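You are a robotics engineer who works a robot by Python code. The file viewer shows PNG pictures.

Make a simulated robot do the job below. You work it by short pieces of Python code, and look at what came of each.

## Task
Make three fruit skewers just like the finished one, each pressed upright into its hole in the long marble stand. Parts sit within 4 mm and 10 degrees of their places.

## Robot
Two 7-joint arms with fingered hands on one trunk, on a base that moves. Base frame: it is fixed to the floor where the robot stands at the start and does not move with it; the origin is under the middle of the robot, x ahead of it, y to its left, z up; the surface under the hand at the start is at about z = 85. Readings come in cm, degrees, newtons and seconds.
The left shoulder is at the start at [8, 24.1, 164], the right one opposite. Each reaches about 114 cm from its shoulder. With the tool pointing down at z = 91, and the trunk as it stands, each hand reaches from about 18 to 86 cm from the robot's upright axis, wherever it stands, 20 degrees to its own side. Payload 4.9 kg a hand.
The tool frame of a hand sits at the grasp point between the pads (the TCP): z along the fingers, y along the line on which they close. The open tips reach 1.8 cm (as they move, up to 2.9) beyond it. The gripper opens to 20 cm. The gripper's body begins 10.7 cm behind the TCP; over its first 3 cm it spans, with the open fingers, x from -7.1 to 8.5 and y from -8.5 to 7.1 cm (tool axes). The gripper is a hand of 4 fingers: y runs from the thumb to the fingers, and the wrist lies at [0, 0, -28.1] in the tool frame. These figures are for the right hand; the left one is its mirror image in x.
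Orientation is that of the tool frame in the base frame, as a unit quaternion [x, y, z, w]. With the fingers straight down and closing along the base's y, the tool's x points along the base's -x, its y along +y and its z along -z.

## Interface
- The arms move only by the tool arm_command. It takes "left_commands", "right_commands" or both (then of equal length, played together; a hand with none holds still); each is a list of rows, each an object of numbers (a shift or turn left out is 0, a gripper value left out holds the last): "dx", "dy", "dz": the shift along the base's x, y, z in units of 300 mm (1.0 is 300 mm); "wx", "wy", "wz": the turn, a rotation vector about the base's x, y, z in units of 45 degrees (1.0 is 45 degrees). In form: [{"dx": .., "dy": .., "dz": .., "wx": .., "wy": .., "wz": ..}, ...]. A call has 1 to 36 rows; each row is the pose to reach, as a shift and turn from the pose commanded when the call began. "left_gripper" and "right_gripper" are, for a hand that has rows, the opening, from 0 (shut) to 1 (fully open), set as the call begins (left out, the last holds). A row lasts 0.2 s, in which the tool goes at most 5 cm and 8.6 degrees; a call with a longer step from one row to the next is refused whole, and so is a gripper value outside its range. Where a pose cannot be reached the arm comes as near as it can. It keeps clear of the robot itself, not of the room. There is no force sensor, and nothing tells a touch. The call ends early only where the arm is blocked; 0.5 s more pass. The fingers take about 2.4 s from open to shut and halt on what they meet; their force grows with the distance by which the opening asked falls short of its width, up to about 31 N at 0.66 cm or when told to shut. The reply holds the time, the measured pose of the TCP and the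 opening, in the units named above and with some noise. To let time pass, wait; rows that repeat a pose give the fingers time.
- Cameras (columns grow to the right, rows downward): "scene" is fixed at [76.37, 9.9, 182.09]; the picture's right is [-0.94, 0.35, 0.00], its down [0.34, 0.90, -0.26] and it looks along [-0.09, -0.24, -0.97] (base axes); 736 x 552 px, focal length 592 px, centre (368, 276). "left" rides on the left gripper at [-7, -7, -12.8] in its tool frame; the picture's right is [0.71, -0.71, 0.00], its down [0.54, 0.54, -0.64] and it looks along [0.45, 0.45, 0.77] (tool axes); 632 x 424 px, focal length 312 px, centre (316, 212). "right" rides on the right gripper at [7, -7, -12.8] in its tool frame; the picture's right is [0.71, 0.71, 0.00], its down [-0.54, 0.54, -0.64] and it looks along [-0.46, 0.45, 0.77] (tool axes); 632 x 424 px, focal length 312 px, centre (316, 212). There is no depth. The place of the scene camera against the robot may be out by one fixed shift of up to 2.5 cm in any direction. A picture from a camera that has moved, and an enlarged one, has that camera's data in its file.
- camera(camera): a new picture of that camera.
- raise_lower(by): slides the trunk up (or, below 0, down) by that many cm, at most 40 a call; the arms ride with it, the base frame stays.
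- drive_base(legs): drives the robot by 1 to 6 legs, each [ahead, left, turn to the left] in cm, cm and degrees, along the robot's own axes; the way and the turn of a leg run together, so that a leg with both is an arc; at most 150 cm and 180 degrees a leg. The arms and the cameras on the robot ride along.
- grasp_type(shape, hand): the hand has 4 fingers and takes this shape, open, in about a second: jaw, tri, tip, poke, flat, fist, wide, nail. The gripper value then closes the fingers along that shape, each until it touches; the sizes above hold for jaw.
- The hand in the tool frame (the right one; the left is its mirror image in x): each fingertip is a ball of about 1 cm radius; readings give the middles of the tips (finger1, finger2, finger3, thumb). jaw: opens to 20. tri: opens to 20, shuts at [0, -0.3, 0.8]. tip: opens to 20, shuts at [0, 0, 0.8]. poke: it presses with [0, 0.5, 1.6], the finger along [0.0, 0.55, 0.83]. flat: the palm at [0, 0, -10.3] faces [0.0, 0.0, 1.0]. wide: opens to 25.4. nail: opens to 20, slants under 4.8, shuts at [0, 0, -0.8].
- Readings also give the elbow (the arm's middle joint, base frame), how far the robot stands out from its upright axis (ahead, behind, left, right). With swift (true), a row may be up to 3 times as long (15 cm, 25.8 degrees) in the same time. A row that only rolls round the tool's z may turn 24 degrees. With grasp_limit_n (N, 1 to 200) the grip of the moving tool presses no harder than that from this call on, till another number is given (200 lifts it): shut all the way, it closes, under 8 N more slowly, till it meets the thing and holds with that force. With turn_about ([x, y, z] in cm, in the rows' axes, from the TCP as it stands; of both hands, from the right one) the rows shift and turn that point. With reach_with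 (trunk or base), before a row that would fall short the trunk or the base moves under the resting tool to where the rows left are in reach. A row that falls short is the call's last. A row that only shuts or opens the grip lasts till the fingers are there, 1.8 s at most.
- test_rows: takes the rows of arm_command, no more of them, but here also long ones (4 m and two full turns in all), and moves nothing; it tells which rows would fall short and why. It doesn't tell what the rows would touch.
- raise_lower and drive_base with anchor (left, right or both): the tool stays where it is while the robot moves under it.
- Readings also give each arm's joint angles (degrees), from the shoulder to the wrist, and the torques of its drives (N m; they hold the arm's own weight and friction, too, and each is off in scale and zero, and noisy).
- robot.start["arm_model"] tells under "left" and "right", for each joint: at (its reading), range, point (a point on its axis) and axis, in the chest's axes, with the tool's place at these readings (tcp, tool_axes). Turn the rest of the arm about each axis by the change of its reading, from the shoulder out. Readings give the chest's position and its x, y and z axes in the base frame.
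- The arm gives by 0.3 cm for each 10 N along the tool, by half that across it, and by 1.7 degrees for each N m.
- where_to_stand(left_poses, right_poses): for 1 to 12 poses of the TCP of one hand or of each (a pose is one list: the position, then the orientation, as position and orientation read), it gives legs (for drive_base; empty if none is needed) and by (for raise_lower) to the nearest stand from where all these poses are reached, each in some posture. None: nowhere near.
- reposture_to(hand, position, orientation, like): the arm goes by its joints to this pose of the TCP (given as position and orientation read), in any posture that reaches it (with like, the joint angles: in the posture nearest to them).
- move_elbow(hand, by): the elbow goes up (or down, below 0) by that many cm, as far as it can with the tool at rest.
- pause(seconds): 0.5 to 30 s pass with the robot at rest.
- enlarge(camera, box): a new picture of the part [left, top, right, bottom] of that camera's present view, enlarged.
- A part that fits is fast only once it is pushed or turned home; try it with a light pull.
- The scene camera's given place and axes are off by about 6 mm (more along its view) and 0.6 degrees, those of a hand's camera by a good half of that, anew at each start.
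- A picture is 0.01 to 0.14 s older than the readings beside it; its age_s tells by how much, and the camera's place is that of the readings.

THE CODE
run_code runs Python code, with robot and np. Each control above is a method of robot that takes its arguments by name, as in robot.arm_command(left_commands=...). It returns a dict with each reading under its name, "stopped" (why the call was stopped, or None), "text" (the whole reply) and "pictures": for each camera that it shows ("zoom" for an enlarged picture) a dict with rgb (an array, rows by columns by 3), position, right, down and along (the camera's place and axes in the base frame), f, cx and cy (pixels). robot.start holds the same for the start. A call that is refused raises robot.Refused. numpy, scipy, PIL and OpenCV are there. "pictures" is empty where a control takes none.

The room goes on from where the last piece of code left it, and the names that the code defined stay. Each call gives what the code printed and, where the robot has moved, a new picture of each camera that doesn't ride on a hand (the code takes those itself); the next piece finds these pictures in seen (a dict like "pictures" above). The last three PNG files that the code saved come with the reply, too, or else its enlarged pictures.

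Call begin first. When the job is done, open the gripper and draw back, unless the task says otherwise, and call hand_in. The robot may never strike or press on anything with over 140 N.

Request:
begin()

```text
The code runs in /workdir/runs/start0.
t: 0.0
left_position: [45.96, 18.96, 116.93]
left_orientation: [0.0, 1.0, 0.001, -0.001]
left_width: 19.98
left_shape: jaw
left_fingertips: [[-11.02, 0.04, 0.79], [0.01, 11.04, 0.84], [11.04, 0.04, 0.83], [-0.05, -11.06, 0.83]]
left_joint angles: [95.8, -42.3, -80.3, 132.6, -46.7, -114.6, 47.2]
left_joint torques: [-0.56, -14.16, -7.98, 8.38, 0.0, -0.07, 0.03]
left_elbow: [14.84, -4.84, 130.6]
right_position: [63.56, -41.68, 108.66]
right_orientation: [0.0, 1.0, 0.0, -0.001]
right_width: 19.98
right_shape: jaw
right_fingertips: [[10.9, -0.05, 0.8], [-0.12, 10.94, 0.74], [-10.95, 0.02, 0.82], [-0.01, -11.05, 0.85]]
right_joint angles: [27.0, 19.7, -12.1, 95.8, 4.5, -114.9, -103.7]
right_joint torques: [-1.36, 22.37, 2.0, 16.44, 0.02, -0.02, 0.05]
right_elbow: [25.4, -31.79, 123.33]
trunk travel left (down, up): [-65.8, 18.2]
robot x, y, heading: [-0.02, -0.03, -0.1]
stands out: [75.6, 30.0, 33.5, 53.7]
chest position: [0.62, -0.26, 163.83]
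chest axes: [[1.0, 0.0, -0.0033], [0.0, 1.0, 0.0016], [0.0033, -0.0016, 1.0]]
at 0 s; pictures: scene
```

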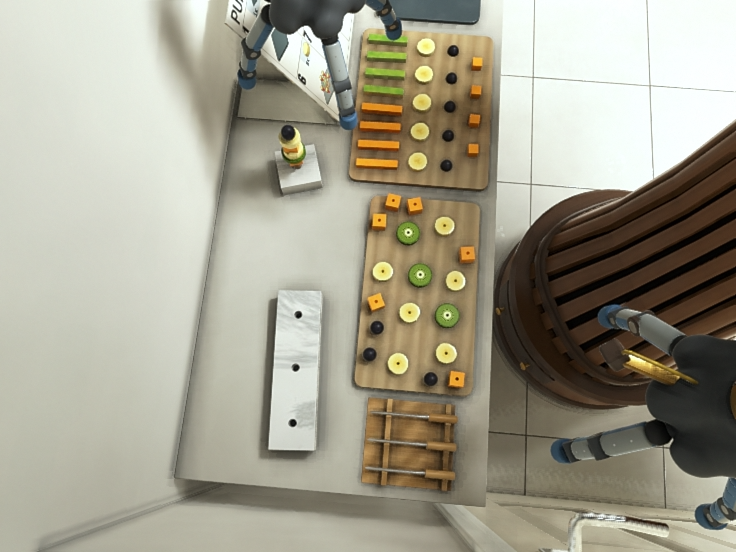

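```python
import numpy as np
from PIL import Image
print(robot.start.keys())
print(robot.start['arm_model'])
print(robot.start['text'])
p=robot.start['pictures']['scene']
print({k:v for k,v in p.items() if k!='rgb'})
for i,b in enumerate([[240,100,360,210],[345,185,500,400],[345,385,485,500]]):
    r=robot.enlarge(camera='scene',box=b)
    z=r['pictures']['zoom']
    print({k:v for k,v in z.items() if k!='rgb'}, z['rgb'].shape)
    Image.fromarray(z['rgb']).save(f'z{i}.png')
```

```text
dict_keys(['stopped', 'text', 't', 'left_position', 'left_orientation', 'left_width', 'left_shape', 'left_fingertips', 'left_joint angles', 'left_joint torques', 'left_elbow', 'right_position', 'right_orientation', 'right_width', 'right_shape', 'right_fingertips', 'right_joint angles', 'right_joint torques', 'right_elbow', 'trunk travel left (down, up)', 'robot x, y, heading', 'stands out', 'chest position', 'chest axes', 'pictures', 'arm_model'])
{'left': {'at': [95.8, -42.26, -80.28, 132.59, -46.74, -114.6, 47.2], 'range': [[-107.0, 107.0], [-66.0, 124.0], [-147.0, 147.0], [2.0, 147.0], [-164.0, 164.0], [-115.0, 115.0], [-172.0, 172.0]], 'point': [[7.42, 24.37, 11.03], [7.45, 24.35, 0.0], [8.4, 15.36, -9.91], [14.61, -4.7, -33.49], [26.33, 2.06, -30.53], [45.0, 19.41, -18.78], [45.04, 19.4, -25.78]], 'axis': [[-0.0033, 0.0016, 1.0], [0.9949, 0.101, 0.0031], [-0.0704, 0.6703, 0.7388], [0.2395, -0.7076, 0.6648], [-0.6652, -0.6183, -0.4185], [0.6791, -0.734, 0.005], [-0.0052, 0.002, 1.0]], 'slides': [False, False, False, False, False, False, False], 'tcp': [45.15, 19.36, -46.85], 'tool_axes': [[-1.0, 0.0005, -0.0052], [0.0005, 1.0, -0.002], [0.0052, -0.002, -1.0]]}, 'right': {'at': [26.97, 19.67, -12.07, 95.82, 4.45, -114.89, -103.69], 'range': [[-107.0, 107.0], [-66.0, 124.0], [-147.0, 147.0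], [2.0, 147.0], [-164.0, 164.0], [-115.0, 115.0], [-172.0, 172.0]], 'point': [[7.42, -23.82, 11.11], [7.45, -23.84, 0.08], [11.52, -25.9, -12.54], [24.8, -31.69, -40.6], [38.04, -35.24, -38.7], [62.71, -41.25, -26.73], [62.75, -41.26, -33.73]], 'axis': [[0.0033, -0.0016, -1.0], [-0.4535, -0.8913, -0.0001], [0.3032, -0.1542, -0.9404], [-0.2683, -0.9607, 0.071], [0.8789, -0.2139, 0.4263], [-0.2369, -0.9715, 0.0008], [0.0057, -0.0022, -1.0]], 'slides': [False, False, False, False, False, False, False], 'tcp': [62.87, -41.31, -54.8], 'tool_axes': [[-1.0, 0.0001, -0.0057], [0.0001, 1.0, -0.0022], [0.0057, -0.0022, -1.0]]}}
t: 0.0
left_position: [45.96, 18.96, 116.93]
left_orientation: [0.0, 1.0, 0.001, -0.001]
left_width: 19.98
left_shape: jaw
left_fingertips: [[-11.02, 0.04, 0.79], [0.01, 11.04, 0.84], [11.04, 0.04, 0.83], [-0.05, -11.06, 0.83]]
left_joint angles: [95.8, -42.3, -80.3, 132.6, -46.7, -114.6, 47.2]
left_joint torques: [-0.56, -14.16, -7.98, 8.38, 0.0, -0.07, 0.03]
left_elbow: [14.84, -4.84, 130.6]
right_position: [63.56, -41.68, 108.66]
right_orientation: [0.0, 1.0, 0.0, -0.001]
right_width: 19.98
right_shape: jaw
right_fingertips: [[10.9, -0.05, 0.8], [-0.12, 10.94, 0.74], [-10.95, 0.02, 0.82], [-0.01, -11.05, 0.85]]
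right_joint angles: [27.0, 19.7, -12.1, 95.8, 4.5, -114.9, -103.7]
right_joint torques: [-1.36, 22.37, 2.0, 16.44, 0.02, -0.02, 0.05]
right_elbow: [25.4, -31.79, 123.33]
trunk travel left (down, up): [-65.8, 18.2]
robot x, y, heading: [-0.02, -0.03, -0.1]
stands out: [75.6, 30.0, 33.5, 53.7]
chest position: [0.62, -0.26, 163.83]
chest axes: [[1.0, 0.0, -0.0033], [0.0, 1.0, 0.0016], [0.0033, -0.0016, 1.0]]
{'position': array([ 76.37,   9.9 , 182.09]), 'right': array([-0.9353,  0.3539,  0.    ]), 'down': array([ 0.3418,  0.9032, -0.2596]), 'along': array([-0.0919, -0.2428, -0.9657]), 'f': 592.1, 'cx': 368.0, 'cy': 276.0, 'age_s': 0.106}
{'position': array([ 76.37,   9.9 , 182.09]), 'right': array([-0.9353,  0.3539,  0.    ]), 'down': array([ 0.3418,  0.9032, -0.2596]), 'along': array([-0.0919, -0.2428, -0.9657]), 'f': 2971.1, 'cx': 709.2, 'cy': 883.2, 'age_s': 0.106} (552, 736, 3)
{'position': array([ 76.37,   9.9 , 182.09]), 'right': array([-0.9353,  0.3539,  0.    ]), 'down': array([ 0.3418,  0.9032, -0.2596]), 'along': array([-0.0919, -0.2428, -0.9657]), 'f': 1520.1, 'cx': 228.1, 'cy': 233.6, 'age_s': 0.106} (552, 736, 3)
{'position': array([ 76.37,   9.9 , 182.09]), 'right': array([-0.9353,  0.3539,  0.    ]), 'down': array([ 0.3418,  0.9032, -0.2596]), 'along': array([-0.0919, -0.2428, -0.9657]), 'f': 2841.9, 'cx': 142.4, 'cy': -523.2, 'age_s': 0.106} (552, 736, 3)
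at 0 s; pictures: z0.png, z1.png, z2.png
```

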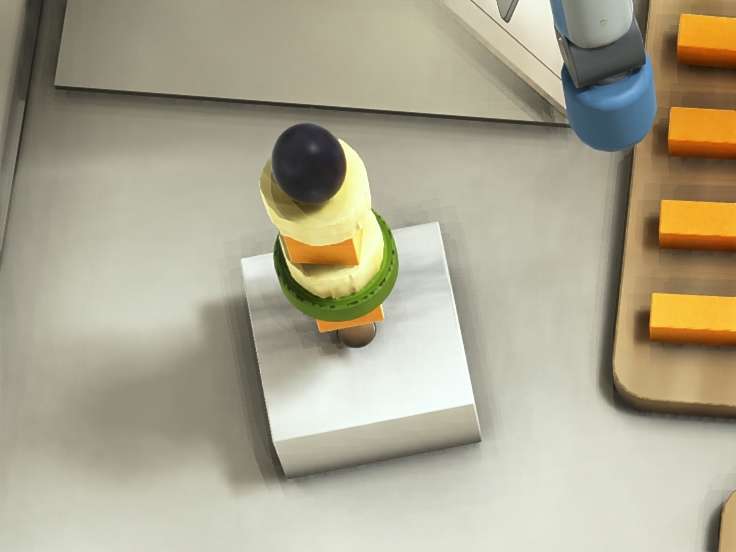

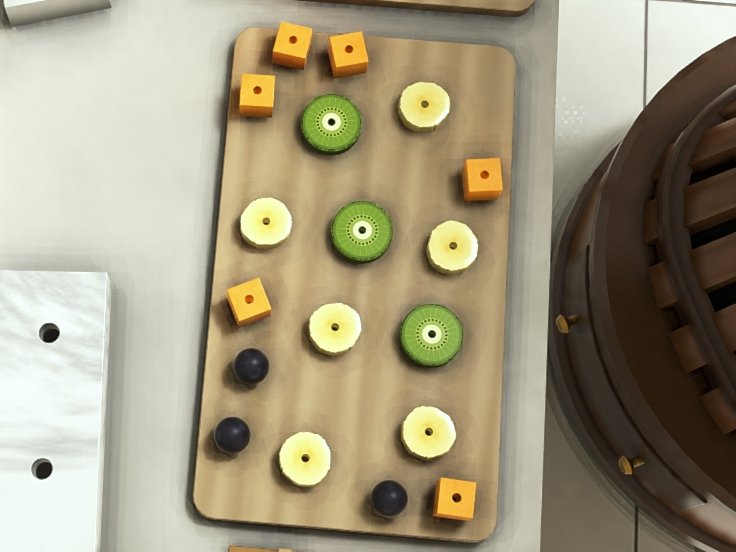

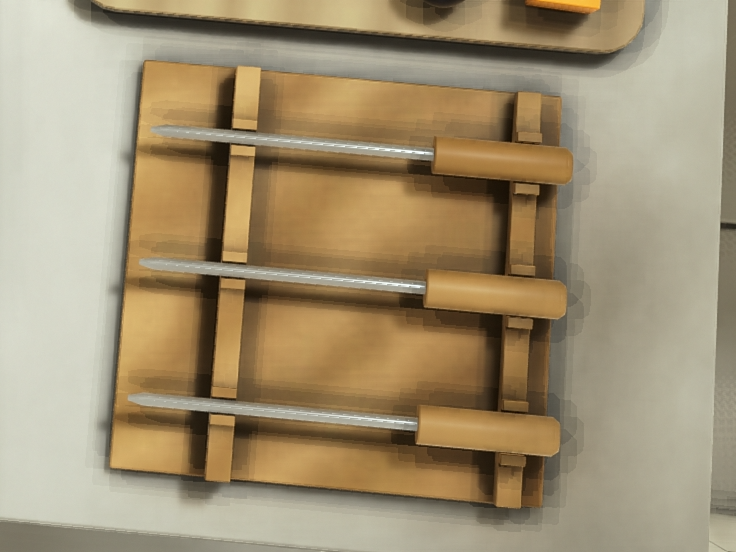

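```python
for c in ['left','right']:
    r=robot.camera(camera=c)
    z=r['pictures'][c]
    print({k:v for k,v in z.items() if k!='rgb'}, z['rgb'].shape)
    Image.fromarray(z['rgb']).save(f'{c}.png')
r=robot.enlarge(camera='scene',box=[200,0,520,240])
Image.fromarray(r['pictures']['zoom']['rgb']).save('z0.png')
```

```text
{'position': array([ 52.86,  11.84, 129.71]), 'right': array([-0.7072, -0.707 ,  0.0015]), 'down': array([-0.5401,  0.5417,  0.6441]), 'along': array([-0.4562,  0.4547, -0.7649]), 'f': 311.7, 'cx': 316.0, 'cy': 212.0, 'age_s': 0.049} (424, 632, 3)
{'position': array([ 56.66, -48.63, 121.42]), 'right': array([-0.7076,  0.7066,  0.0016]), 'down': array([0.5425, 0.5417, 0.642 ]), 'along': array([ 0.4528,  0.4552, -0.7666]), 'f': 311.7, 'cx': 316.0, 'cy': 212.0, 'age_s': 0.04} (424, 632, 3)
at 0 s; pictures: left.png, right.png, z0.png
```

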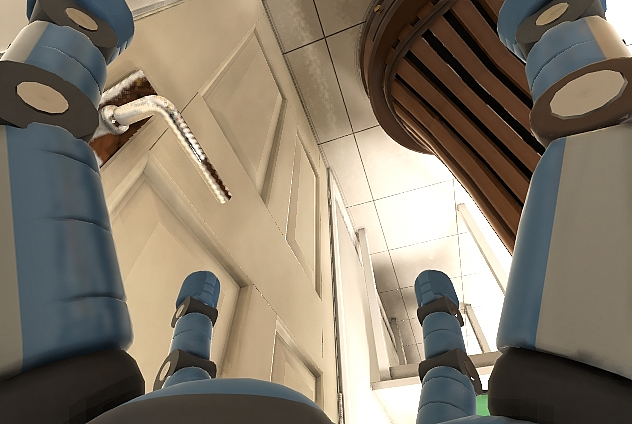

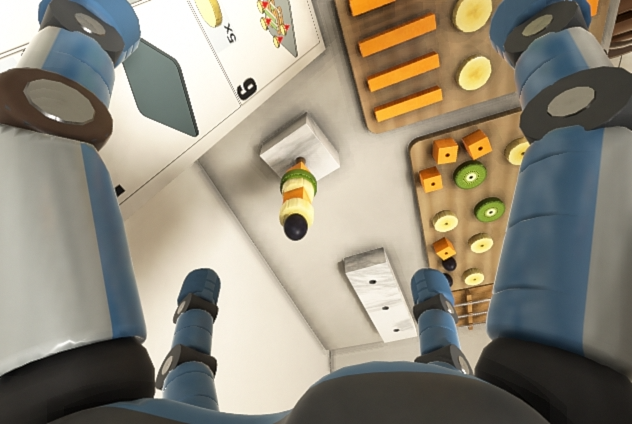

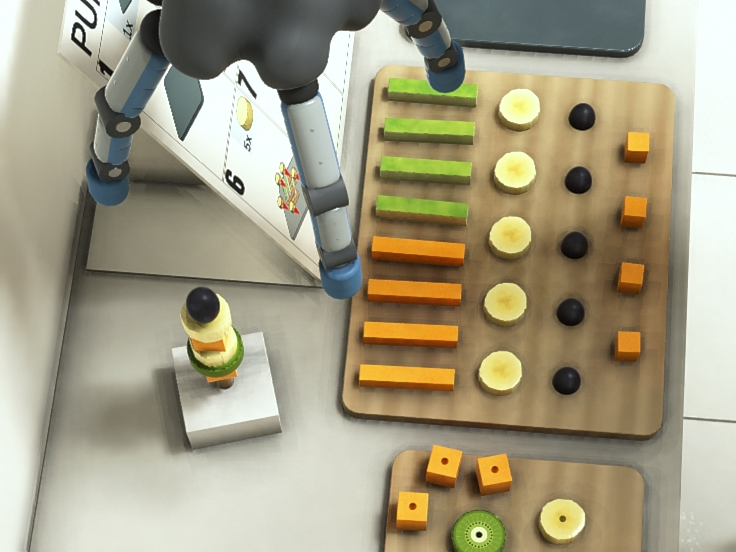

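```python
from scipy.spatial.transform import Rotation as Rot
import cv2, json, pickle
def ray(p,u,v):
    d=np.array(p['along'])+np.array(p['right'])*(u-p['cx'])/p['f']+np.array(p['down'])*(v-p['cy'])/p['f']
    return np.array(p['position'],float),d/np.linalg.norm(d)
def onz(p,u,v,z):
    o,d=ray(p,u,v); return o+d*(z-o[2])/d[2]
def proj(p,X):
    X=np.asarray(X,float)-p['position']
    a=X@p['along']
    return np.stack([p['cx']+p['f']*(X@p['right'])/a, p['cy']+p['f']*(X@p['down'])/a],-1)
def tri(rays):
    A=np.zeros((3,3));b=np.zeros(3)
    for o,d in rays:
        M=np.eye(3)-np.outer(d,d);A+=M;b+=M@o
    X=np.linalg.solve(A,b)
    return X,[float(np.linalg.norm(np.cross(X-o,d))) for o,d in rays]
S0=robot.start['pictures']['scene']
np.set_printoptions(precision=2,suppress=True,linewidth=150)
for n,(u,v,z) in dict(edge1=(503,10,85),edge2=(486,504,85),back2=(175,478,85),back1=(238,115,85),h1=(298,314,89),h2=(295,367,89),h3=(292,423,89),model=(297,166,89),
  b1=(371,196,86),b2=(481,203,86),b3=(473,395,86),b4=(354,386,86),sk1h=(455,420,88),sk1t=(371,412,88),sk3h=(454,476,88),sk3t=(367,468,88),door=(665,528,100)).items():
    print(n,onz(S0,u,v,z))
r=robot.enlarge(camera='right',box=[240,100,360,250]); Image.fromarray(r['pictures']['zoom']['rgb']).save('z0.png')
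```

```text
edge1 [ 23.92 -55.03  85.  ]
edge2 [63.01 25.89 85.  ]
back2 [106.72   5.29  85.  ]
back1 [ 78.59 -51.5   85.  ]
h1 [ 80.22 -11.58  89.  ]
h2 [83.4  -3.77 89.  ]
h3 [86.58  4.12 89.  ]
model [ 71.98 -36.07  89.  ]
b1 [ 61.62 -27.59  86.  ]
b2 [ 44.21 -19.6   86.  ]
b3 [58.52 10.04 86.  ]
b4 [75.77  2.   86.  ]
sk1h [63.   12.54 88.  ]
sk1t [74.71  6.82 88.  ]
sk3h [66.34 20.05 88.  ]
sk3t [78.21 14.33 88.  ]
door [ 44.67  34.24 100.  ]
at 0 s; pictures: z0.png
```

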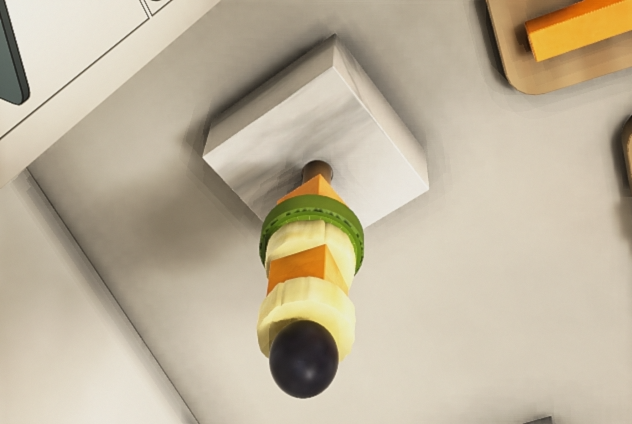

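```python
ST=dict(robot.start)
def upd(r):
    for k,v in r.items():
        if k not in('pictures',): ST[k]=v
    if r.get('stopped'): print('STOPPED:',r['stopped'])
    return r
def pose(h):
    return np.array(ST[h+'_position'],float),Rot.from_quat(ST[h+'_orientation'])
ang=np.radians(-25.8)
Fv=np.array([np.cos(ang),np.sin(ang),0]);Lv=np.array([-np.sin(ang),np.cos(ang),0]);Uv=np.array([0,0,1.])
def FL(X): X=np.asarray(X,float); return np.array([X@Fv,X@Lv,X[2]])
def XY(F,L,z): return F*Fv+L*Lv+z*Uv
DOWN=Rot.from_quat([0,1,0,0])
def Rz(a): return Rot.from_euler('z',a,degrees=True)
def mkrows(dp,rv,step=4.0,astep=7.0,n=None,ease=True):
    dp=np.asarray(dp,float);rv=np.asarray(rv,float)
    if n is None: n=max(1,int(np.ceil(max(np.linalg.norm(dp)/step,np.degrees(np.linalg.norm(rv))/astep))))
    rows=[]
    for i in range(1,n+1):
        s=i/n; a=dp*s/30; w=np.degrees(rv)*s/45
        rows.append(dict(dx=float(a[0]),dy=float(a[1]),dz=float(a[2]),wx=float(w[0]),wy=float(w[1]),wz=float(w[2])))
    return rows
def rel(h,dp=(0,0,0),rv=(0,0,0),step=4.0,astep=7.0,grip=None,hold=0,**kw):
    dp=np.asarray(dp,float);rv=np.asarray(rv,float)
    n=max(1,int(np.ceil(max(np.linalg.norm(dp)/step,np.degrees(np.linalg.norm(rv))/astep))))
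    k=int(np.ceil(n/(36-hold)))
    for j in range(k):
        rows=mkrows(dp/k,rv/k,step,astep)
        if j==k-1: rows=rows+[rows[-1]]*hold
        a={h+'_commands':rows}
        if grip is not None: a[h+'_gripper']=float(grip)
        r=upd(robot.arm_command(**a,**kw))
        if r.get('stopped'): break
    return r
def goto(h,P=None,R=None,**kw):
    p,q=pose(h)
    dp=np.zeros(3) if P is None else np.asarray(P,float)-p
    rv=np.zeros(3) if R is None else (R*q.inv()).as_rotvec()
    return rel(h,dp,rv,**kw)
def test(h,P=None,R=None):
    p,q=pose(h)
    dp=np.zeros(3) if P is None else np.asarray(P,float)-p
    rv=np.zeros(3) if R is None else (R*q.inv()).as_rotvec()
    n=min(36,max(1,int(np.ceil(max(np.linalg.norm(dp)/4,np.degrees(np.linalg.norm(rv))/7)))))
    return robot.test_rows(**{h+'_commands':mkrows(dp,rv,n=n)})
def show(h):
    p,q=pose(h);M=q.as_matrix()
    print(h,'pos',p,'FL',FL(p),'x',M[:,0],'y',M[:,1],'z',M[:,2],'w',ST[h+'_width'],'elbowFL',FL(ST[h+'_elbow']),'J',ST[h+'_joint angles'])
def save(p,name): Image.fromarray(p['rgb']).save(name+'.png')
def cam(c,name=None):
    r=robot.camera(camera=c); upd(r); p=r['pictures'][c]
    if c!='scene': p['tp'],p['tR']=pose(c)
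    p['cam']=c
    if name: save(p,name)
    return p
def zoom(c,box,name=None):
    r=robot.enlarge(camera=c,box=[int(round(b)) for b in box]); upd(r); p=r['pictures']['zoom']
    if c!='scene': p['tp'],p['tR']=pose(c)
    p['cam']=c
    if name: save(p,name)
    return p
# wall corner
for uv in [(225,483),(100,520),(10,545)]:
    o,d=ray(S0,*uv); t=(93.7-o@Fv)/(d@Fv); print(FL(o+t*d))
print(FL(ST['left_position']),FL(ST['right_position']))
r=rel('right',(-3,0,8))
print(r['text'])
r=goto('right',XY(58,0,128))
show('right')
```

```text
[93.7  54.55 49.83]
[ 93.7   54.01 110.55]
[ 93.7   53.72 128.04]
[ 33.13  37.07 116.93] [ 75.36  -9.86 108.66]
t: 2.7
left_position: [45.93, 18.94, 116.94]
left_orientation: [0.0, 1.0, 0.001, -0.001]
left_width: 19.98
left_shape: jaw
left_fingertips: [[-11.02, 0.04, 0.79], [0.01, 11.04, 0.84], [11.04, 0.04, 0.83], [-0.05, -11.06, 0.83]]
left_joint angles: [95.9, -42.2, -80.3, 132.5, -46.8, -114.7, 47.1]
left_joint torques: [-0.12, -13.71, -7.92, 8.24, 0.03, -0.01, 0.04]
left_elbow: [15.1, -5.39, 130.48]
right_position: [60.46, -41.5, 116.73]
right_orientation: [0.0, 1.0, 0.001, 0.0]
right_width: 19.98
right_shape: jaw
right_fingertips: [[10.9, -0.05, 0.8], [-0.12, 10.94, 0.74], [-10.95, 0.02, 0.82], [-0.01, -11.05, 0.85]]
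right_joint angles: [68.6, 39.0, -70.0, 106.9, 41.0, -115.3, -73.1]
right_joint torques: [-0.5, 20.93, 14.7, 11.94, 0.15, -0.08, -0.01]
right_elbow: [22.34, -49.74, 130.12]
right joints allow a turn about the tool's z of: [240.0, -120.0]
trunk travel left (down, up): [-65.8, 18.2]
robot x, y, heading: [-0.02, -0.03, -0.1]
stands out: [72.5, 30.0, 33.4, 58.7]
chest position: [0.47, -0.46, 164.04]
chest axes: [[1.0, 0.0, -0.0031], [0.0, 1.0, 0.0021], [0.0031, -0.0021, 1.0]]
right pos [ 52.21 -25.16 127.87] FL [ 57.96   0.07 127.87] x [-1.  0.  0.] y [0. 1. 0.] z [ 0.  0. -1.] w 19.98 elbowFL [ 51.25 -38.47 142.03] J [63.0, 60.1, -84.6, 129.4, 68.8, -112.1, -29.3]
at 5 s; pictures: scene
```

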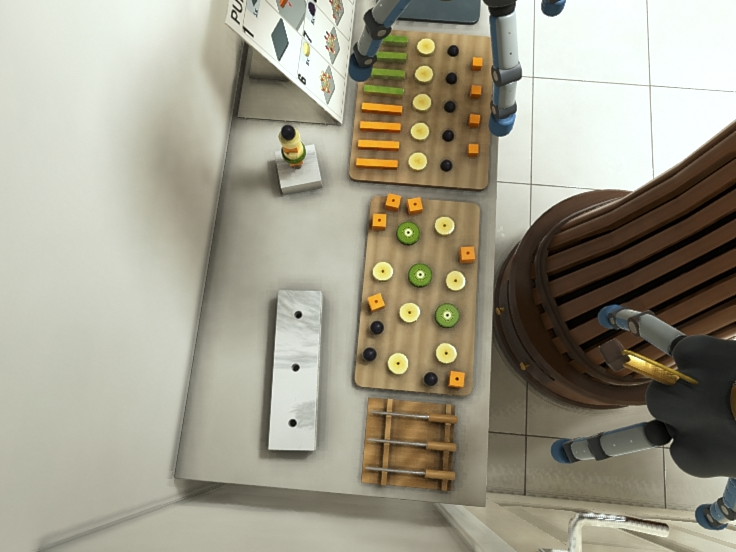

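```python
r=upd(robot.drive_base(legs=[[0,0,-25.7]]))
print(r['text'])
show('left');show('right')
```

```text
t: 6.8
left_position: [49.66, -2.79, 116.84]
left_orientation: [0.223, 0.975, 0.001, -0.002]
left_width: 19.98
left_shape: jaw
left_fingertips: [[-11.02, 0.04, 0.79], [0.01, 11.04, 0.84], [11.04, 0.04, 0.83], [-0.05, -11.06, 0.83]]
left_joint angles: [96.0, -42.2, -80.4, 132.5, -46.8, -114.7, 47.1]
left_joint torques: [-1.05, -14.73, -7.81, 8.68, -0.01, -0.01, 0.07]
left_elbow: [11.68, -10.99, 130.33]
right_position: [36.17, -45.31, 127.95]
right_orientation: [0.224, 0.975, 0.003, 0.001]
right_width: 19.98
right_shape: jaw
right_fingertips: [[10.9, -0.05, 0.8], [-0.12, 10.94, 0.74], [-10.95, 0.02, 0.82], [-0.01, -11.05, 0.85]]
right_joint angles: [62.9, 60.1, -84.6, 129.3, 68.7, -112.0, -29.3]
right_joint torques: [0.55, 21.54, 18.38, 5.31, 0.11, -0.16, -0.03]
right_elbow: [1.68, -64.2, 141.87]
trunk travel left (down, up): [-65.7, 18.3]
robot x, y, heading: [-0.23, 0.04, -25.8]
stands out: [64.3, 30.0, 33.6, 65.9]
chest position: [0.46, -0.51, 163.9]
chest axes: [[0.9004, -0.435, -0.0036], [0.435, 0.9004, 0.0013], [0.0027, -0.0027, 1.0]]
left pos [ 49.66  -2.79 116.84] FL [ 45.92  19.1  116.84] x [-0.9   0.43  0.  ] y [0.43 0.9  0.  ] z [-0.  0. -1.] w 19.98 elbowFL [ 15.3   -4.81 130.33] J [96.0, -42.2, -80.4, 132.5, -46.8, -114.7, 47.1]
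right pos [ 36.17 -45.31 127.95] FL [ 52.28 -25.05 127.95] x [-0.9   0.44 -0.  ] y [0.44 0.9  0.01] z [ 0.    0.01 -1.  ] w 19.98 elbowFL [ 29.45 -57.07 141.87] J [62.9, 60.1, -84.6, 129.3, 68.7, -112.0, -29.3]
at 7 s; pictures: scene
```

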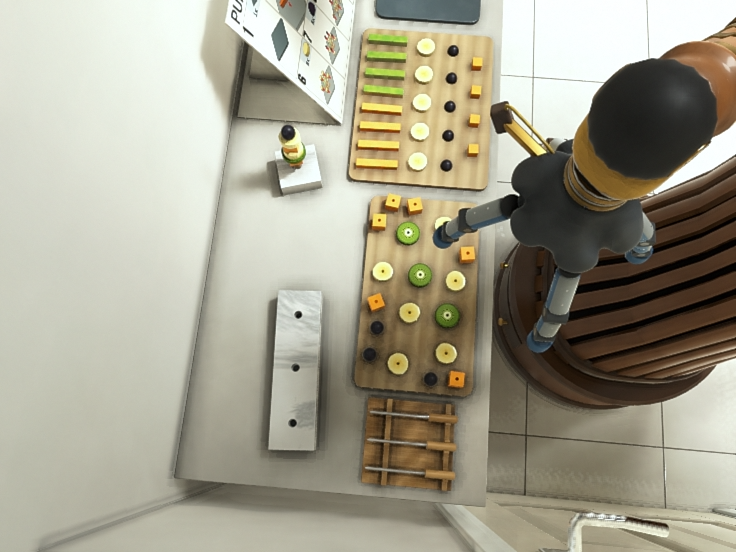

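```python
def grip(h,g,hold=1,**kw):
    a={h+'_commands':[dict(dx=0)]*hold,h+'_gripper':float(g)}
    return upd(robot.arm_command(**a,**kw))
ims=[]
for sh in ['jaw','tri','tip','nail']:
    upd(robot.grasp_type(shape=sh,hand='left'))
    print(sh,'open',ST['left_width'],ST['left_fingertips'])
    for g in [0.5,0.3,0.2,0.1,0.05]:
        grip('left',g,hold=2)
        print(sh,g,ST['left_width'],ST['left_fingertips'])
        if g==0.1:
            a=cam('left')['rgb']; b=zoom('scene',[440,100,736,380])['rgb']
            b=cv2.resize(b,(565,424))
            ims.append(np.hstack([a,b]))
Image.fromarray(np.vstack(ims[:2])).save('a.png');Image.fromarray(np.vstack(ims[2:])).save('b.png')
```

```text
jaw open 19.98 [[-11.02, 0.04, 0.79], [0.01, 11.04, 0.84], [11.04, 0.04, 0.83], [-0.05, -11.06, 0.83]]
jaw 0.5 9.96 [[-5.97, 0.0, 0.86], [-0.02, 5.95, 0.78], [5.93, 0.04, 0.76], [0.05, -5.95, 0.79]]
jaw 0.3 6.06 [[-4.06, 0.01, 0.8], [-0.01, 3.99, 0.78], [3.99, -0.07, 0.82], [-0.02, -3.98, 0.81]]
jaw 0.2 3.98 [[-1.85, 0.06, 0.15], [-0.04, 1.76, 0.2], [1.81, -0.05, 0.18], [-0.06, -2.05, 0.4]]
jaw 0.1 1.94 [[-1.9, 0.06, 0.85], [-0.01, 1.98, 0.74], [1.89, -0.02, 0.82], [0.02, -2.07, 0.8]]
jaw 0.05 1.21 [[-0.97, -0.02, 0.55], [-0.02, 0.98, 0.42], [1.02, 0.02, 0.55], [-0.04, -1.11, 0.64]]
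tri open 19.11 [[-10.68, -0.02, 0.95], [0.0, 10.62, 0.9], [10.69, -0.02, 0.9], [-0.02, -10.94, 0.93]]
tri 0.5 9.95 [[-5.84, 0.12, 0.77], [-0.02, 5.85, 0.82], [6.08, 0.02, 0.73], [0.02, -5.98, 0.85]]
tri 0.3 6.09 [[-3.94, 0.06, 0.81], [-0.02, 3.97, 0.83], [4.0, -0.09, 0.83], [0.01, -3.98, 0.77]]
tri 0.2 3.98 [[-2.88, 0.01, 0.89], [-0.09, 2.84, 0.78], [2.88, -0.03, 0.79], [0.04, -2.98, 0.75]]
tri 0.1 1.95 [[-1.91, -0.05, 0.81], [0.04, 1.88, 0.86], [1.8, -0.01, 0.81], [0.04, -2.0, 0.81]]
tri 0.05 1.14 [[-1.54, 0.0, 0.74], [0.04, 1.45, 0.73], [1.5, 0.0, 0.79], [-0.08, -1.49, 0.83]]
tip open 19.02 [[-14.05, -0.03, -0.78], [0.03, 10.58, 0.9], [13.79, -0.01, -0.6], [-0.03, -10.94, 0.83]]
tip 0.5 9.83 [[-14.61, 0.0, -1.31], [0.04, 5.91, 0.85], [14.24, -0.02, -1.04], [0.02, -5.87, 0.79]]
tip 0.3 5.8 [[-14.12, -0.05, -0.88], [-0.01, 3.94, 0.79], [14.35, 0.02, -1.1], [-0.03, -3.86, 0.77]]
tip 0.2 4.01 [[-14.56, -0.02, -1.3], [-0.02, 3.0, 0.84], [14.35, 0.02, -1.1], [0.06, -3.03, 0.75]]
tip 0.1 1.83 [[-14.29, -0.02, -1.06], [-0.08, 1.51, 0.65], [14.49, -0.01, -1.21], [-0.03, -1.85, 0.71]]
tip 0.05 1.13 [[-14.48, 0.05, -1.21], [0.02, 1.3, 0.73], [14.36, -0.02, -0.99], [-0.02, -1.36, 0.66]]
nail open 18.96 [[-14.54, 0.01, -1.28], [0.07, 10.66, 0.88], [14.51, 0.0, -1.24], [-0.06, -10.83, 0.95]]
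nail 0.5 9.87 [[-14.54, 0.01, -1.28], [-0.13, 5.97, 0.81], [14.4, 0.01, -0.99], [-0.03, -6.04, 0.78]]
nail 0.3 5.96 [[-14.54, 0.01, -1.28], [0.01, 3.88, 0.01], [14.68, 0.07, -1.29], [-0.05, -4.0, -0.04]]
nail 0.2 3.95 [[-14.73, -0.04, -1.37], [-0.01, 2.89, -0.86], [14.27, 0.04, -1.01], [-0.05, -2.92, -0.77]]
nail 0.1 2.04 [[-14.42, 0.04, -1.09], [0.01, 1.86, -0.84], [14.22, 0.07, -0.97], [0.02, -1.87, -0.83]]
nail 0.05 0.94 [[-14.49, 0.0, -1.32], [-0.03, 1.37, -0.89], [14.37, 0.05, -1.13], [-0.02, -1.51, -0.81]]
at 46 s; pictures: scene, a.png, b.png
```

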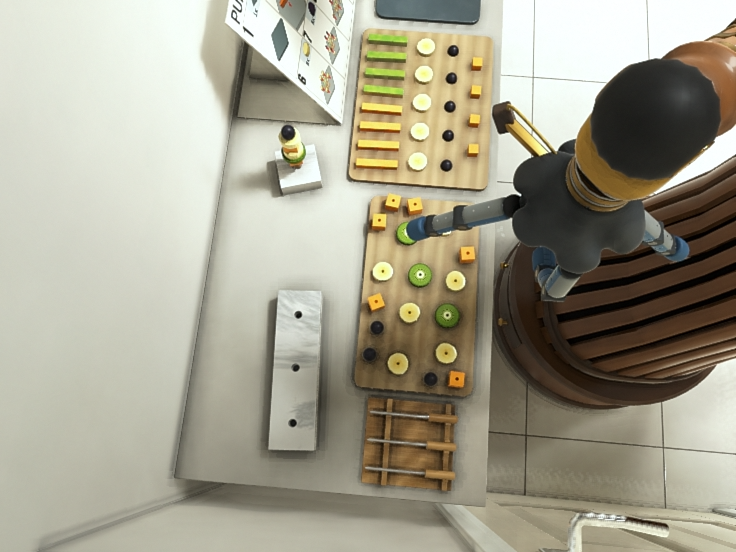

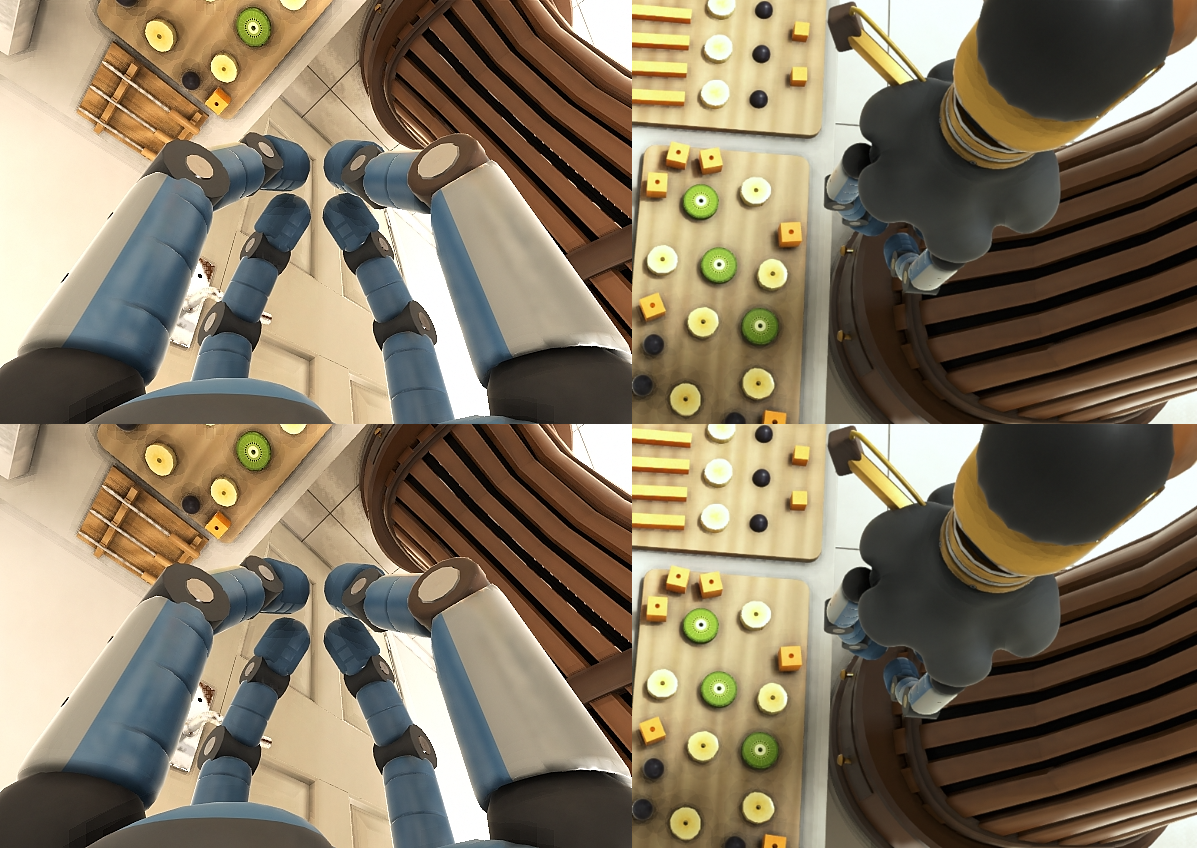

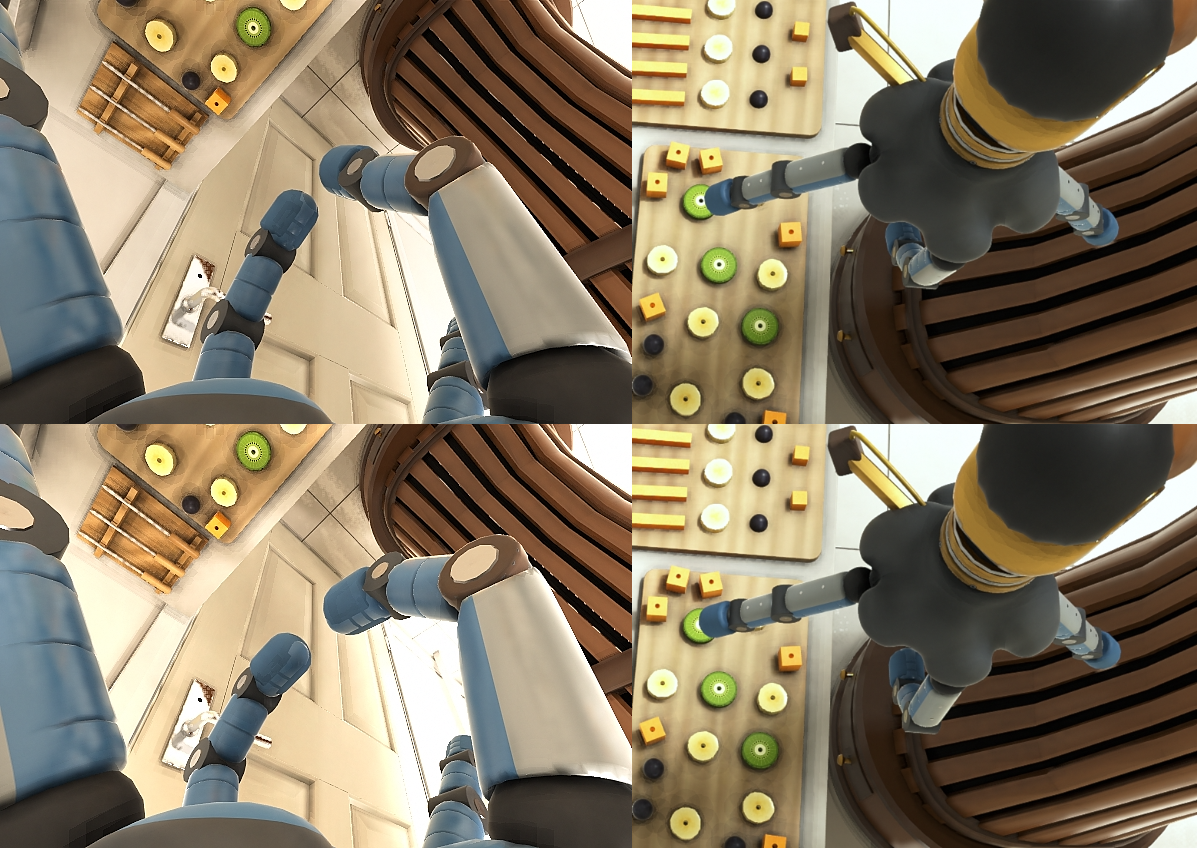

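```python
upd(robot.grasp_type(shape='jaw',hand='left'))
def Rcam(psi,h='right'):
    # tool down, camera lying at angle psi (deg, from +F toward +L) from the TCP
    base=-135 if h=='right' else -45
    return Rz(psi-25.8-base)*DOWN
def pitch(a): # pitch up about -L
    return Rot.from_rotvec(-Lv*np.radians(a))
def P7(P,R): return [float(x) for x in list(P)+list(R.as_quat())]
poses=[P7(XY(76,41.4,92),Rcam(-90)),P7(XY(76,41.4,106),Rcam(-90)),P7(XY(77,24.5,92),Rcam(-90)),P7(XY(58,46.9,88),Rcam(0)),P7(XY(58,38.7,88),Rcam(0)),
       P7(XY(50,10,87),Rcam(-90)),P7(XY(76,41.4,98),Rz(45)*pitch(90)*Rcam(0)),P7(XY(77,24.5,98),Rz(45)*pitch(90)*Rcam(0))]
r=robot.where_to_stand(right_poses=poses); print(r['text'][:600])
# FK
AM=robot.start['arm_model']
def fk(h,J,chest=None):
    m=AM[h]; R=np.eye(3); t=np.zeros(3); pts=[]
    for i in range(7):
        p=np.array(m['point'][i]);a=np.array(m['axis'][i]);a=a/np.linalg.norm(a)
        pts.append(R@p+t)
        Ri=Rot.from_rotvec(a*np.radians(J[i]-m['at'][i])).as_matrix()
        t=t+R@(p-Ri@p); R=R@Ri
    tcp=R@np.array(m['tcp'])+t; ax=R@np.array(m['tool_axes']).T
    if chest is None: chest=(np.array(ST['chest position']),np.array(ST['chest axes']))
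    c,A=chest
    return c+A@tcp, A@ax, [c+A@p for p in pts]
for h in['left','right']:
    t,a,pts=fk(h,ST[h+'_joint angles']); print(t,ST[h+'_position'],pts[3],ST[h+'_elbow']);print(a)
cam('left','left');cam('right','right')
```

```text
legs: [[15.0, 15.0, 0.0], [0.0, 0.0, 30.0]]
by: -10.0
[ 32.59  36.47 117.17] [49.52, -2.77, 117.04] [ 15.65   1.56 130.46] [11.71, -10.63, 130.29]
[[-0.9  -0.43  0.01]
 [-0.43  0.9  -0.  ]
 [-0.01 -0.01 -1.  ]]
[ 57.45  -0.6  128.61] [36.11, -45.37, 127.99] [ 51.06 -39.11 142.43] [1.68, -64.2, 141.87]
[[-0.9  -0.43  0.01]
 [-0.43  0.9   0.  ]
 [-0.01 -0.   -1.  ]]
at 47 s; pictures: scene, left.png, right.png
```

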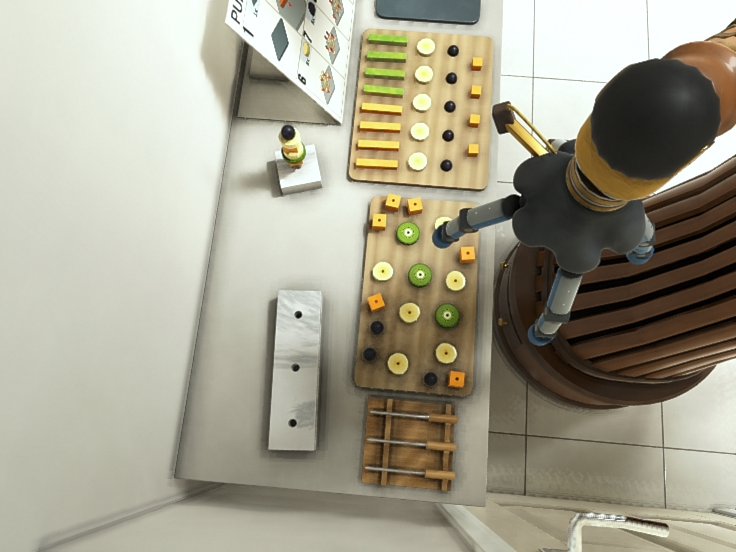

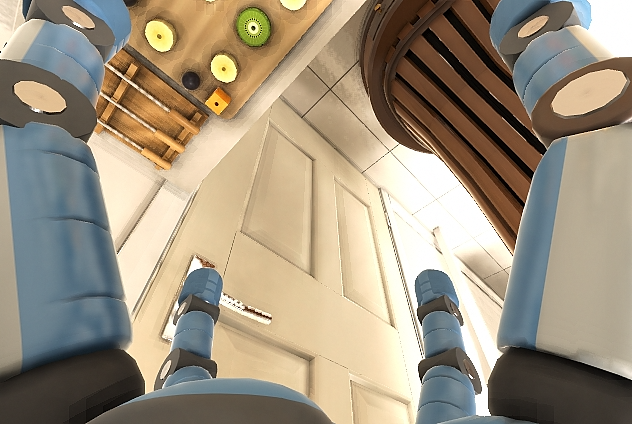

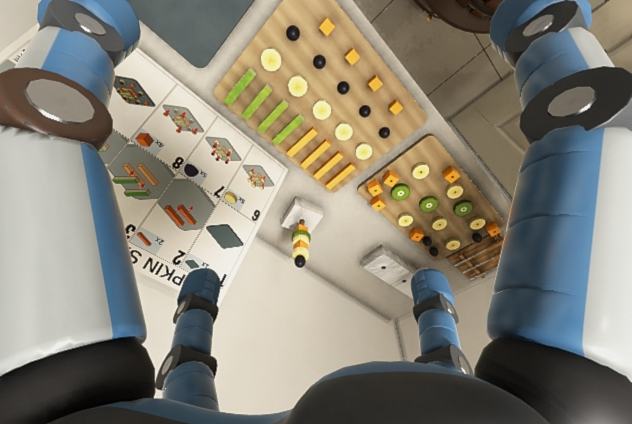

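```python
def fk(h,J,chest=None):
    m=AM[h]; R=np.eye(3); t=np.zeros(3); pts=[];axs=[]
    for i in range(7):
        p=np.array(m['point'][i]);a=np.array(m['axis'][i]);a=a/np.linalg.norm(a)
        pts.append(R@p+t);axs.append(R@a)
        Ri=cv2.Rodrigues(a*np.radians(J[i]-m['at'][i]))[0]
        t=t+R@(p-Ri@p); R=R@Ri
    tcp=R@np.array(m['tcp'])+t; ax=R@np.array(m['tool_axes']).T
    if chest is None: chest=(np.array(ST['chest position']),np.array(ST['chest axes']).T)
    c,A=chest
    return c+A@tcp, A@ax, [c+A@p for p in pts],[A@a for a in axs]
def ik(h,P,R,J0,chest=None,it=80):
    rg=np.array(AM[h]['range']);J=np.array(J0,float);mid=rg.mean(1);half=(rg[:,1]-rg[:,0])/2
    Rm=R.as_matrix()
    for k in range(it):
        t,a,pts,axs=fk(h,J,chest)
        e=np.r_[(P-t),30*Rot.from_matrix(Rm@a.T).as_rotvec()]
        Jm=np.array([np.r_[np.cross(axs[i],t-pts[i]),30*axs[i]] for i in range(7)]).T
        Ji=Jm.T@np.linalg.inv(Jm@Jm.T+1*np.eye(6))
        u=(J-mid)/half
        g=-u**7*0.3
        dq=Ji@e+(np.eye(7)-np.linalg.pinv(Jm)@Jm)@g*(k<it-10)
        dq*=min(1,0.3/np.abs(dq).max())
        J=np.clip(J+np.degrees(dq),rg[:,0],rg[:,1])
    return J,np.linalg.norm(e),pts
def chest_at(F,L,hd,z): return (XY(F,L,z),Rz(hd-25.8).as_matrix())
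tests=dict(h3lo=(XY(76,41.4,92),Rcam(-90)),h3hi=(XY(76,41.4,108),Rcam(-90)),h1=(XY(77,24.5,92),Rcam(-90)),sk3=(XY(58,46.9,88),Rot.from_rotvec(Fv*np.radians(12))*Rcam(0)),sk1=(XY(58,38.7,88),Rcam(0)),
  fr=(XY(50,10,87),Rcam(-135)),frhi=(XY(50,10,106),Rcam(-135)),ins3=(XY(76,41.4,98),Rz(45)*pitch(90)*Rcam(0)),ins1=(XY(77,24.5,98),Rz(45)*pitch(90)*Rcam(0)))
for st in [(9,5,30,152),(9,10,30,152),(9,10,40,154),(9,10,20,150)]:
    print(st)
    for n,(P,R) in tests.items():
        J,e,pts=ik('right',P,R,[40,50,-70,100,50,-100,-60],chest_at(*st))
        print('  ',n,J.round(0),round(e,2),FL(pts[3]))
```

```text
(9, 5, 30, 152)
   h3lo [ 13.  60. -85.  59.  61. -79. -58.] 0.0 [ 63.47   3.12 129.98]
   h3hi [ 18.  78. -95.  73.  80. -82. -49.] 0.0 [ 69.36   1.   142.73]
   h1 [ 40.  59. -98.  84.  60. -80. -56.] 0.0 [ 65.81 -14.44 128.98]
   sk3 [  15.   57.  -99.   80.   56.  -65. -123.] 0.0 [ 62.25   1.49 127.15]
   sk1 [  19.   59. -104.   85.   60.  -75. -121.] 0.0 [ 63.91  -0.39 128.63]
   fr [  65.   56. -131.  123.   39.  -81.   16.] 0.0 [ 58.28 -29.5  124.64]
   frhi [  54.   79. -118.  142.   61.  -82.   33.] 0.0 [ 68.75 -26.16 141.94]
   ins3 [  54.   28. -109.   83.  -83.  -37. -110.] 0.0 [ 47.12 -16.44 111.99]
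   ins1 [  78.   43. -134.   96.  -87.  -41.  -98.] 0.0 [ 48.71 -31.   117.46]
(9, 10, 30, 152)
   h3lo [ 22.  60. -90.  69.  62. -79. -56.] 0.0 [ 65.07   2.53 129.57]
   h3hi [ 25.  79. -97.  82.  80. -81. -47.] 0.0 [ 70.69   0.86 143.08]
   h1 [  47.   59. -101.   90.   59.  -81.  -57.] 0.0 [ 65.05 -14.26 128.76]
   sk3 [  23.   56. -103.   88.   53.  -66. -122.] 0.0 [ 63.14   1.32 126.2 ]
   sk1 [  26.   59. -107.   92.   58.  -76. -120.] 0.0 [ 64.79  -0.42 128.09]
   fr [  72.   59. -136.  126.   37.  -78.   13.] 0.0 [ 56.83 -29.26 126.58]
   frhi [  63.   80. -121.  146.   58.  -82.   28.] 0.0 [ 66.07 -27.39 142.07]
   ins3 [  65.   31. -119.   88.  -84.  -37. -108.] 0.0 [ 47.02 -16.13 112.75]
   ins1 [  82.   48. -138.   98.  -89.  -43.  -93.] 0.0 [ 48.6  -29.66 119.69]
(9, 10, 40, 154)
   h3lo [ 38.  57. -93.  77.  58. -80. -53.] 0.0 [ 67.16   1.96 129.39]
   h3hi [  40.   77. -100.   90.   77.  -81.  -43.] 0.0 [ 73.53   0.7  143.7 ]
   h1 [  63.   57. -104.   95.   55.  -81.  -57.] 0.0 [ 65.49 -14.39 128.77]
   sk3 [  39.   52. -106.   93.   47.  -68. -120.] 0.0 [ 64.47   1.38 125.66]
   sk1 [  41.   56. -111.   97.   53.  -77. -118.] 0.0 [ 66.26  -0.25 127.73]
   fr [  81.   63. -144.  127.   33.  -72.   20.] 0.0 [ 60.67 -26.8  130.96]
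   frhi [  76.   80. -129.  147.   51.  -80.   29.] 1.82 [ 67.03 -26.64 143.53]
   ins3 [  75.   37. -129.   90.  -82.  -47. -104.] 0.0 [ 52.5  -15.15 116.99]
   ins1 [  89.   53. -146.   98.  -88.  -53.  -90.] 0.0 [ 53.77 -27.26 124.29]
(9, 10, 20, 150)
   h3lo [  6.  62. -86.  59.  64. -79. -60.] 0.0 [ 61.79   3.61 129.59]
   h3hi [ 11.  80. -95.  73.  82. -82. -52.] 0.0 [ 66.93   1.4  142.25]
   h1 [ 32.  62. -98.  83.  63. -80. -59.] 0.0 [ 63.6  -13.74 128.95]
   sk3 [   9.   59. -101.   82.   58.  -65. -125.] 0.0 [ 60.93   1.27 126.8 ]
   sk1 [  12.   62. -105.   87.   62.  -75. -123.] 0.0 [ 62.44  -0.64 128.47]
   fr [  60.   57. -129.  124.   41.  -83.    9.] 0.0 [ 53.83 -30.45 123.39]
   frhi [  49.   82. -115.  142.   65.  -81.   26.] 0.0 [ 64.42 -28.06 142.06]
   ins3 [  48.   30. -108.   86.  -81.  -33. -111.] 0.0 [ 44.62 -16.25 110.61]
   ins1 [  75.   41. -130.   97.  -91.  -32.  -97.] 0.0 [ 42.73 -30.45 114.75]
at 47 s; pictures: none, as the robot has not moved
```

```python
CAMT={}
for h in ['left','right']:
    p=cam(h); M=p['tR'].as_matrix()
    CAMT[h]=(M.T@(p['position']-p['tp']),M.T@np.array([p['right'],p['down'],p['along']]).T)
    print(h,CAMT[h])
def look_pose(h,C,target,down):
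    al=np.asarray(target,float)-C; al/=np.linalg.norm(al)
    dn=np.asarray(down,float)-al*(np.asarray(down,float)@al); dn/=np.linalg.norm(dn)
    Rc=np.array([np.cross(dn,al),dn,al]).T
    M=Rc@CAMT[h][1].T
    return C-M@CAMT[h][0],Rot.from_matrix(M)
Pl,Rl=look_pose('left',XY(15,33,101),XY(76,33,95),Uv)
print(FL(Pl))
ch=chest_at(9,5,25,156)
now=(np.array(ST['chest position']),np.array(ST['chest axes']).T)
rng=np.random.default_rng(0)
sols=[]
for J0 in [[0,-40,0,130,0,-50,0],[0,-40,0,130,0,-50,120],[0,-40,0,130,0,-50,-120],[90,-40,-80,130,-40,-100,47],[40,-40,-40,130,0,-60,0],[-40,-40,40,130,0,-60,0]]:
    J,e,pts=ik('left',Pl,Rl,J0,ch)
    Jc=np.array(ST['left_joint angles'])
    path=[fk('left',Jc+(J-Jc)*s) for s in np.linspace(0,1,11)]
    print(J.round(0),round(e,2),'elbow',FL(pts[3]),'path maxL elbow',max(FL(q[2][3])[1] for q in path).round(1),'tcp',max(FL(q[0])[1] for q in path).round(1),min(q[0][2] for q in path).round(1))
pr=cam('right')
print(tri([ray(S0,226,22),ray(pr,225,305)]), FL(tri([ray(S0,226,22),ray(pr,225,305)])[0]))
```

```text
left (array([ -7.02,  -6.82, -12.66]), array([[ 0.71,  0.54,  0.45],
       [-0.71,  0.54,  0.46],
       [ 0.  , -0.64,  0.77]]))
right (array([  7.05,  -6.95, -12.91]), array([[ 0.71, -0.54, -0.45],
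       [ 0.71,  0.54,  0.45],
       [ 0.  , -0.64,  0.77]]))
[30.84 33.17 98.79]
[-23. -56.   4. 139.   9. -40. -53.] 0.0 elbow [-29.17  29.07 127.44] path maxL elbow 37.6 tcp 19.2 102.5
[ 107.  -66.  -10.  139.   22. -104.  172.] 8.61 elbow [ 32.3    1.57 134.19] path maxL elbow -4.9 tcp 19.3 106.1
[  4. -55.  -0. 139.  27. -47. -86.] 0.0 elbow [-24.45  13.54 126.95] path maxL elbow 21.6 tcp 19.2 104.3
[-15. -56.   3. 139.  15. -41. -63.] 0.0 elbow [-28.53  24.67 127.19] path maxL elbow 33.4 tcp 19.2 103.0
[ -7. -55.   2. 139.  20. -43. -73.] 0.0 elbow [-27.26  19.93 127.02] path maxL elbow 28.5 tcp 19.2 103.5
[-31. -57.   6. 139.   2. -39. -41.] 0.0 elbow [-29.26  34.41 127.84] path maxL elbow 42.5 tcp 19.2 102.0
(array([ 74.94, -48.41, 111.43]), [0.6928712490833178, 0.6928712490833022]) [ 88.54 -10.97 111.43]
at 47 s; pictures: none, as the robot has not moved
```

```python
Jl,e,pts=ik('left',Pl,Rl,[4,-55,0,139,27,-47,-86],ch)
t,a,pts,_=fk('left',Jl)
print(Jl,FL(t),FL(pts[3]))
r=upd(robot.reposture_to(hand='left',position=[float(x) for x in t],orientation=[float(x) for x in Rot.from_matrix(a).as_quat()],like=[float(x) for x in Jl]))
print(r['text']);show('left')
p=cam('left'); Image.fromarray(p['rgb'][::-1,::-1]).save('left.png')
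```

```text
[  0.67 -55.16   0.31 139.45  25.15 -45.94 -82.05] [ 32.03  16.08 106.66] [-26.37  23.61 135.02]
t: 55.3
left_position: [35.74, 0.45, 106.73]
left_orientation: [0.926, -0.049, 0.252, 0.275]
left_width: 19.93
left_shape: jaw
left_fingertips: [[-11.02, -0.02, 0.8], [-0.01, 11.0, 0.76], [11.04, -0.03, 0.75], [-0.06, -11.02, 0.78]]
left_joint angles: [-2.4, -55.5, 0.8, 139.8, 23.1, -45.0, -78.7]
left_joint torques: [-0.76, -10.71, 0.16, 13.37, 0.5, 1.25, -0.05]
left_elbow: [-12.52, 34.66, 135.19]
right_position: [36.14, -45.32, 127.99]
right_orientation: [0.224, 0.975, 0.003, 0.001]
right_width: 19.98
right_shape: jaw
right_fingertips: [[10.9, -0.05, 0.8], [-0.12, 10.94, 0.74], [-10.95, 0.02, 0.82], [-0.01, -11.05, 0.85]]
right_joint angles: [62.9, 60.1, -84.5, 128.9, 68.8, -111.9, -29.6]
right_joint torques: [-0.85, 21.1, 18.4, 5.76, -0.04, -0.07, -0.04]
right_elbow: [1.83, -63.78, 142.02]
trunk travel left (down, up): [-65.7, 18.3]
robot x, y, heading: [-0.22, 0.04, -25.8]
stands out: [64.2, 33.7, 32.1, 65.9]
chest position: [0.24, -0.3, 163.9]
chest axes: [[0.9007, -0.4345, -0.0014], [0.4345, 0.9007, 0.0009], [0.0009, -0.0015, 1.0]]
left pos [ 35.74   0.45 106.73] FL [ 31.98  15.96 106.73] x [0.87 0.05 0.49] y [-0.23 -0.84  0.49] z [ 0.44 -0.53 -0.72] w 19.93 elbowFL [-26.36  25.76 135.19] J [-2.4, -55.5, 0.8, 139.8, 23.1, -45.0, -78.7]
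at 55 s; pictures: scene, left.png
```

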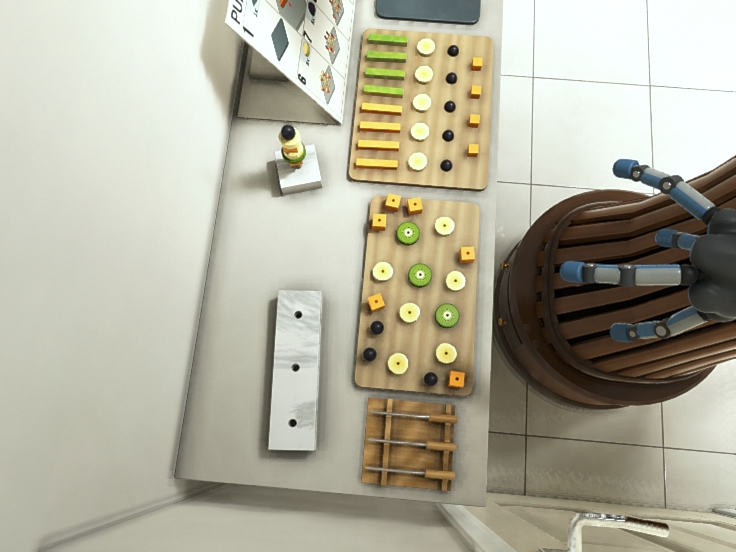

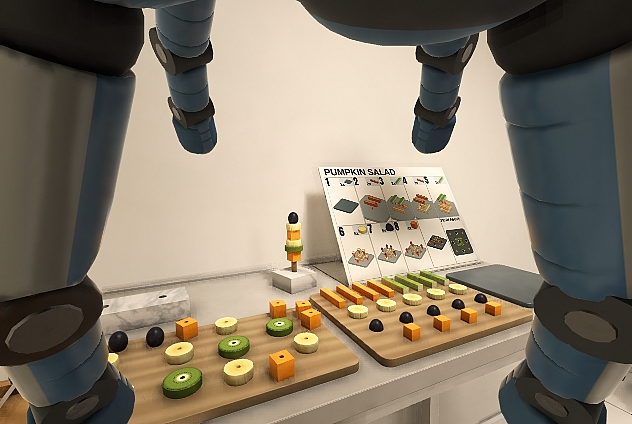

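```python
def lzoom(cu,cv_,w,name=None,h=None):
    # centre given in flipped picture coordinates
    u,v=632-cu,424-cv_
    h=h or w*424/632
    p=zoom('left',[u-w/2,v-h/2,u+w/2,v+h/2])
    q=flip(p)
    if name: save(q,name)
    return q
def flip(p):
    q=dict(p);H,W=p['rgb'].shape[:2]
    q['rgb']=np.ascontiguousarray(p['rgb'][::-1,::-1]);q['right']=-np.array(p['right']);q['down']=-np.array(p['down']);q['cx']=W-p['cx'];q['cy']=H-p['cy']
    return q
def big(p,name,s=2):
    Image.fromarray(cv2.resize(p['rgb'],None,fx=s,fy=s,interpolation=cv2.INTER_CUBIC)).save(name+'.png')
Lm=lzoom(293,250,126); big(Lm,'a')
Lf=lzoom(170,350,150); big(Lf,'b')
Lg=lzoom(280,340,150); big(Lg,'c')
```

```text
at 55 s; pictures: a.png, b.png, c.png
```

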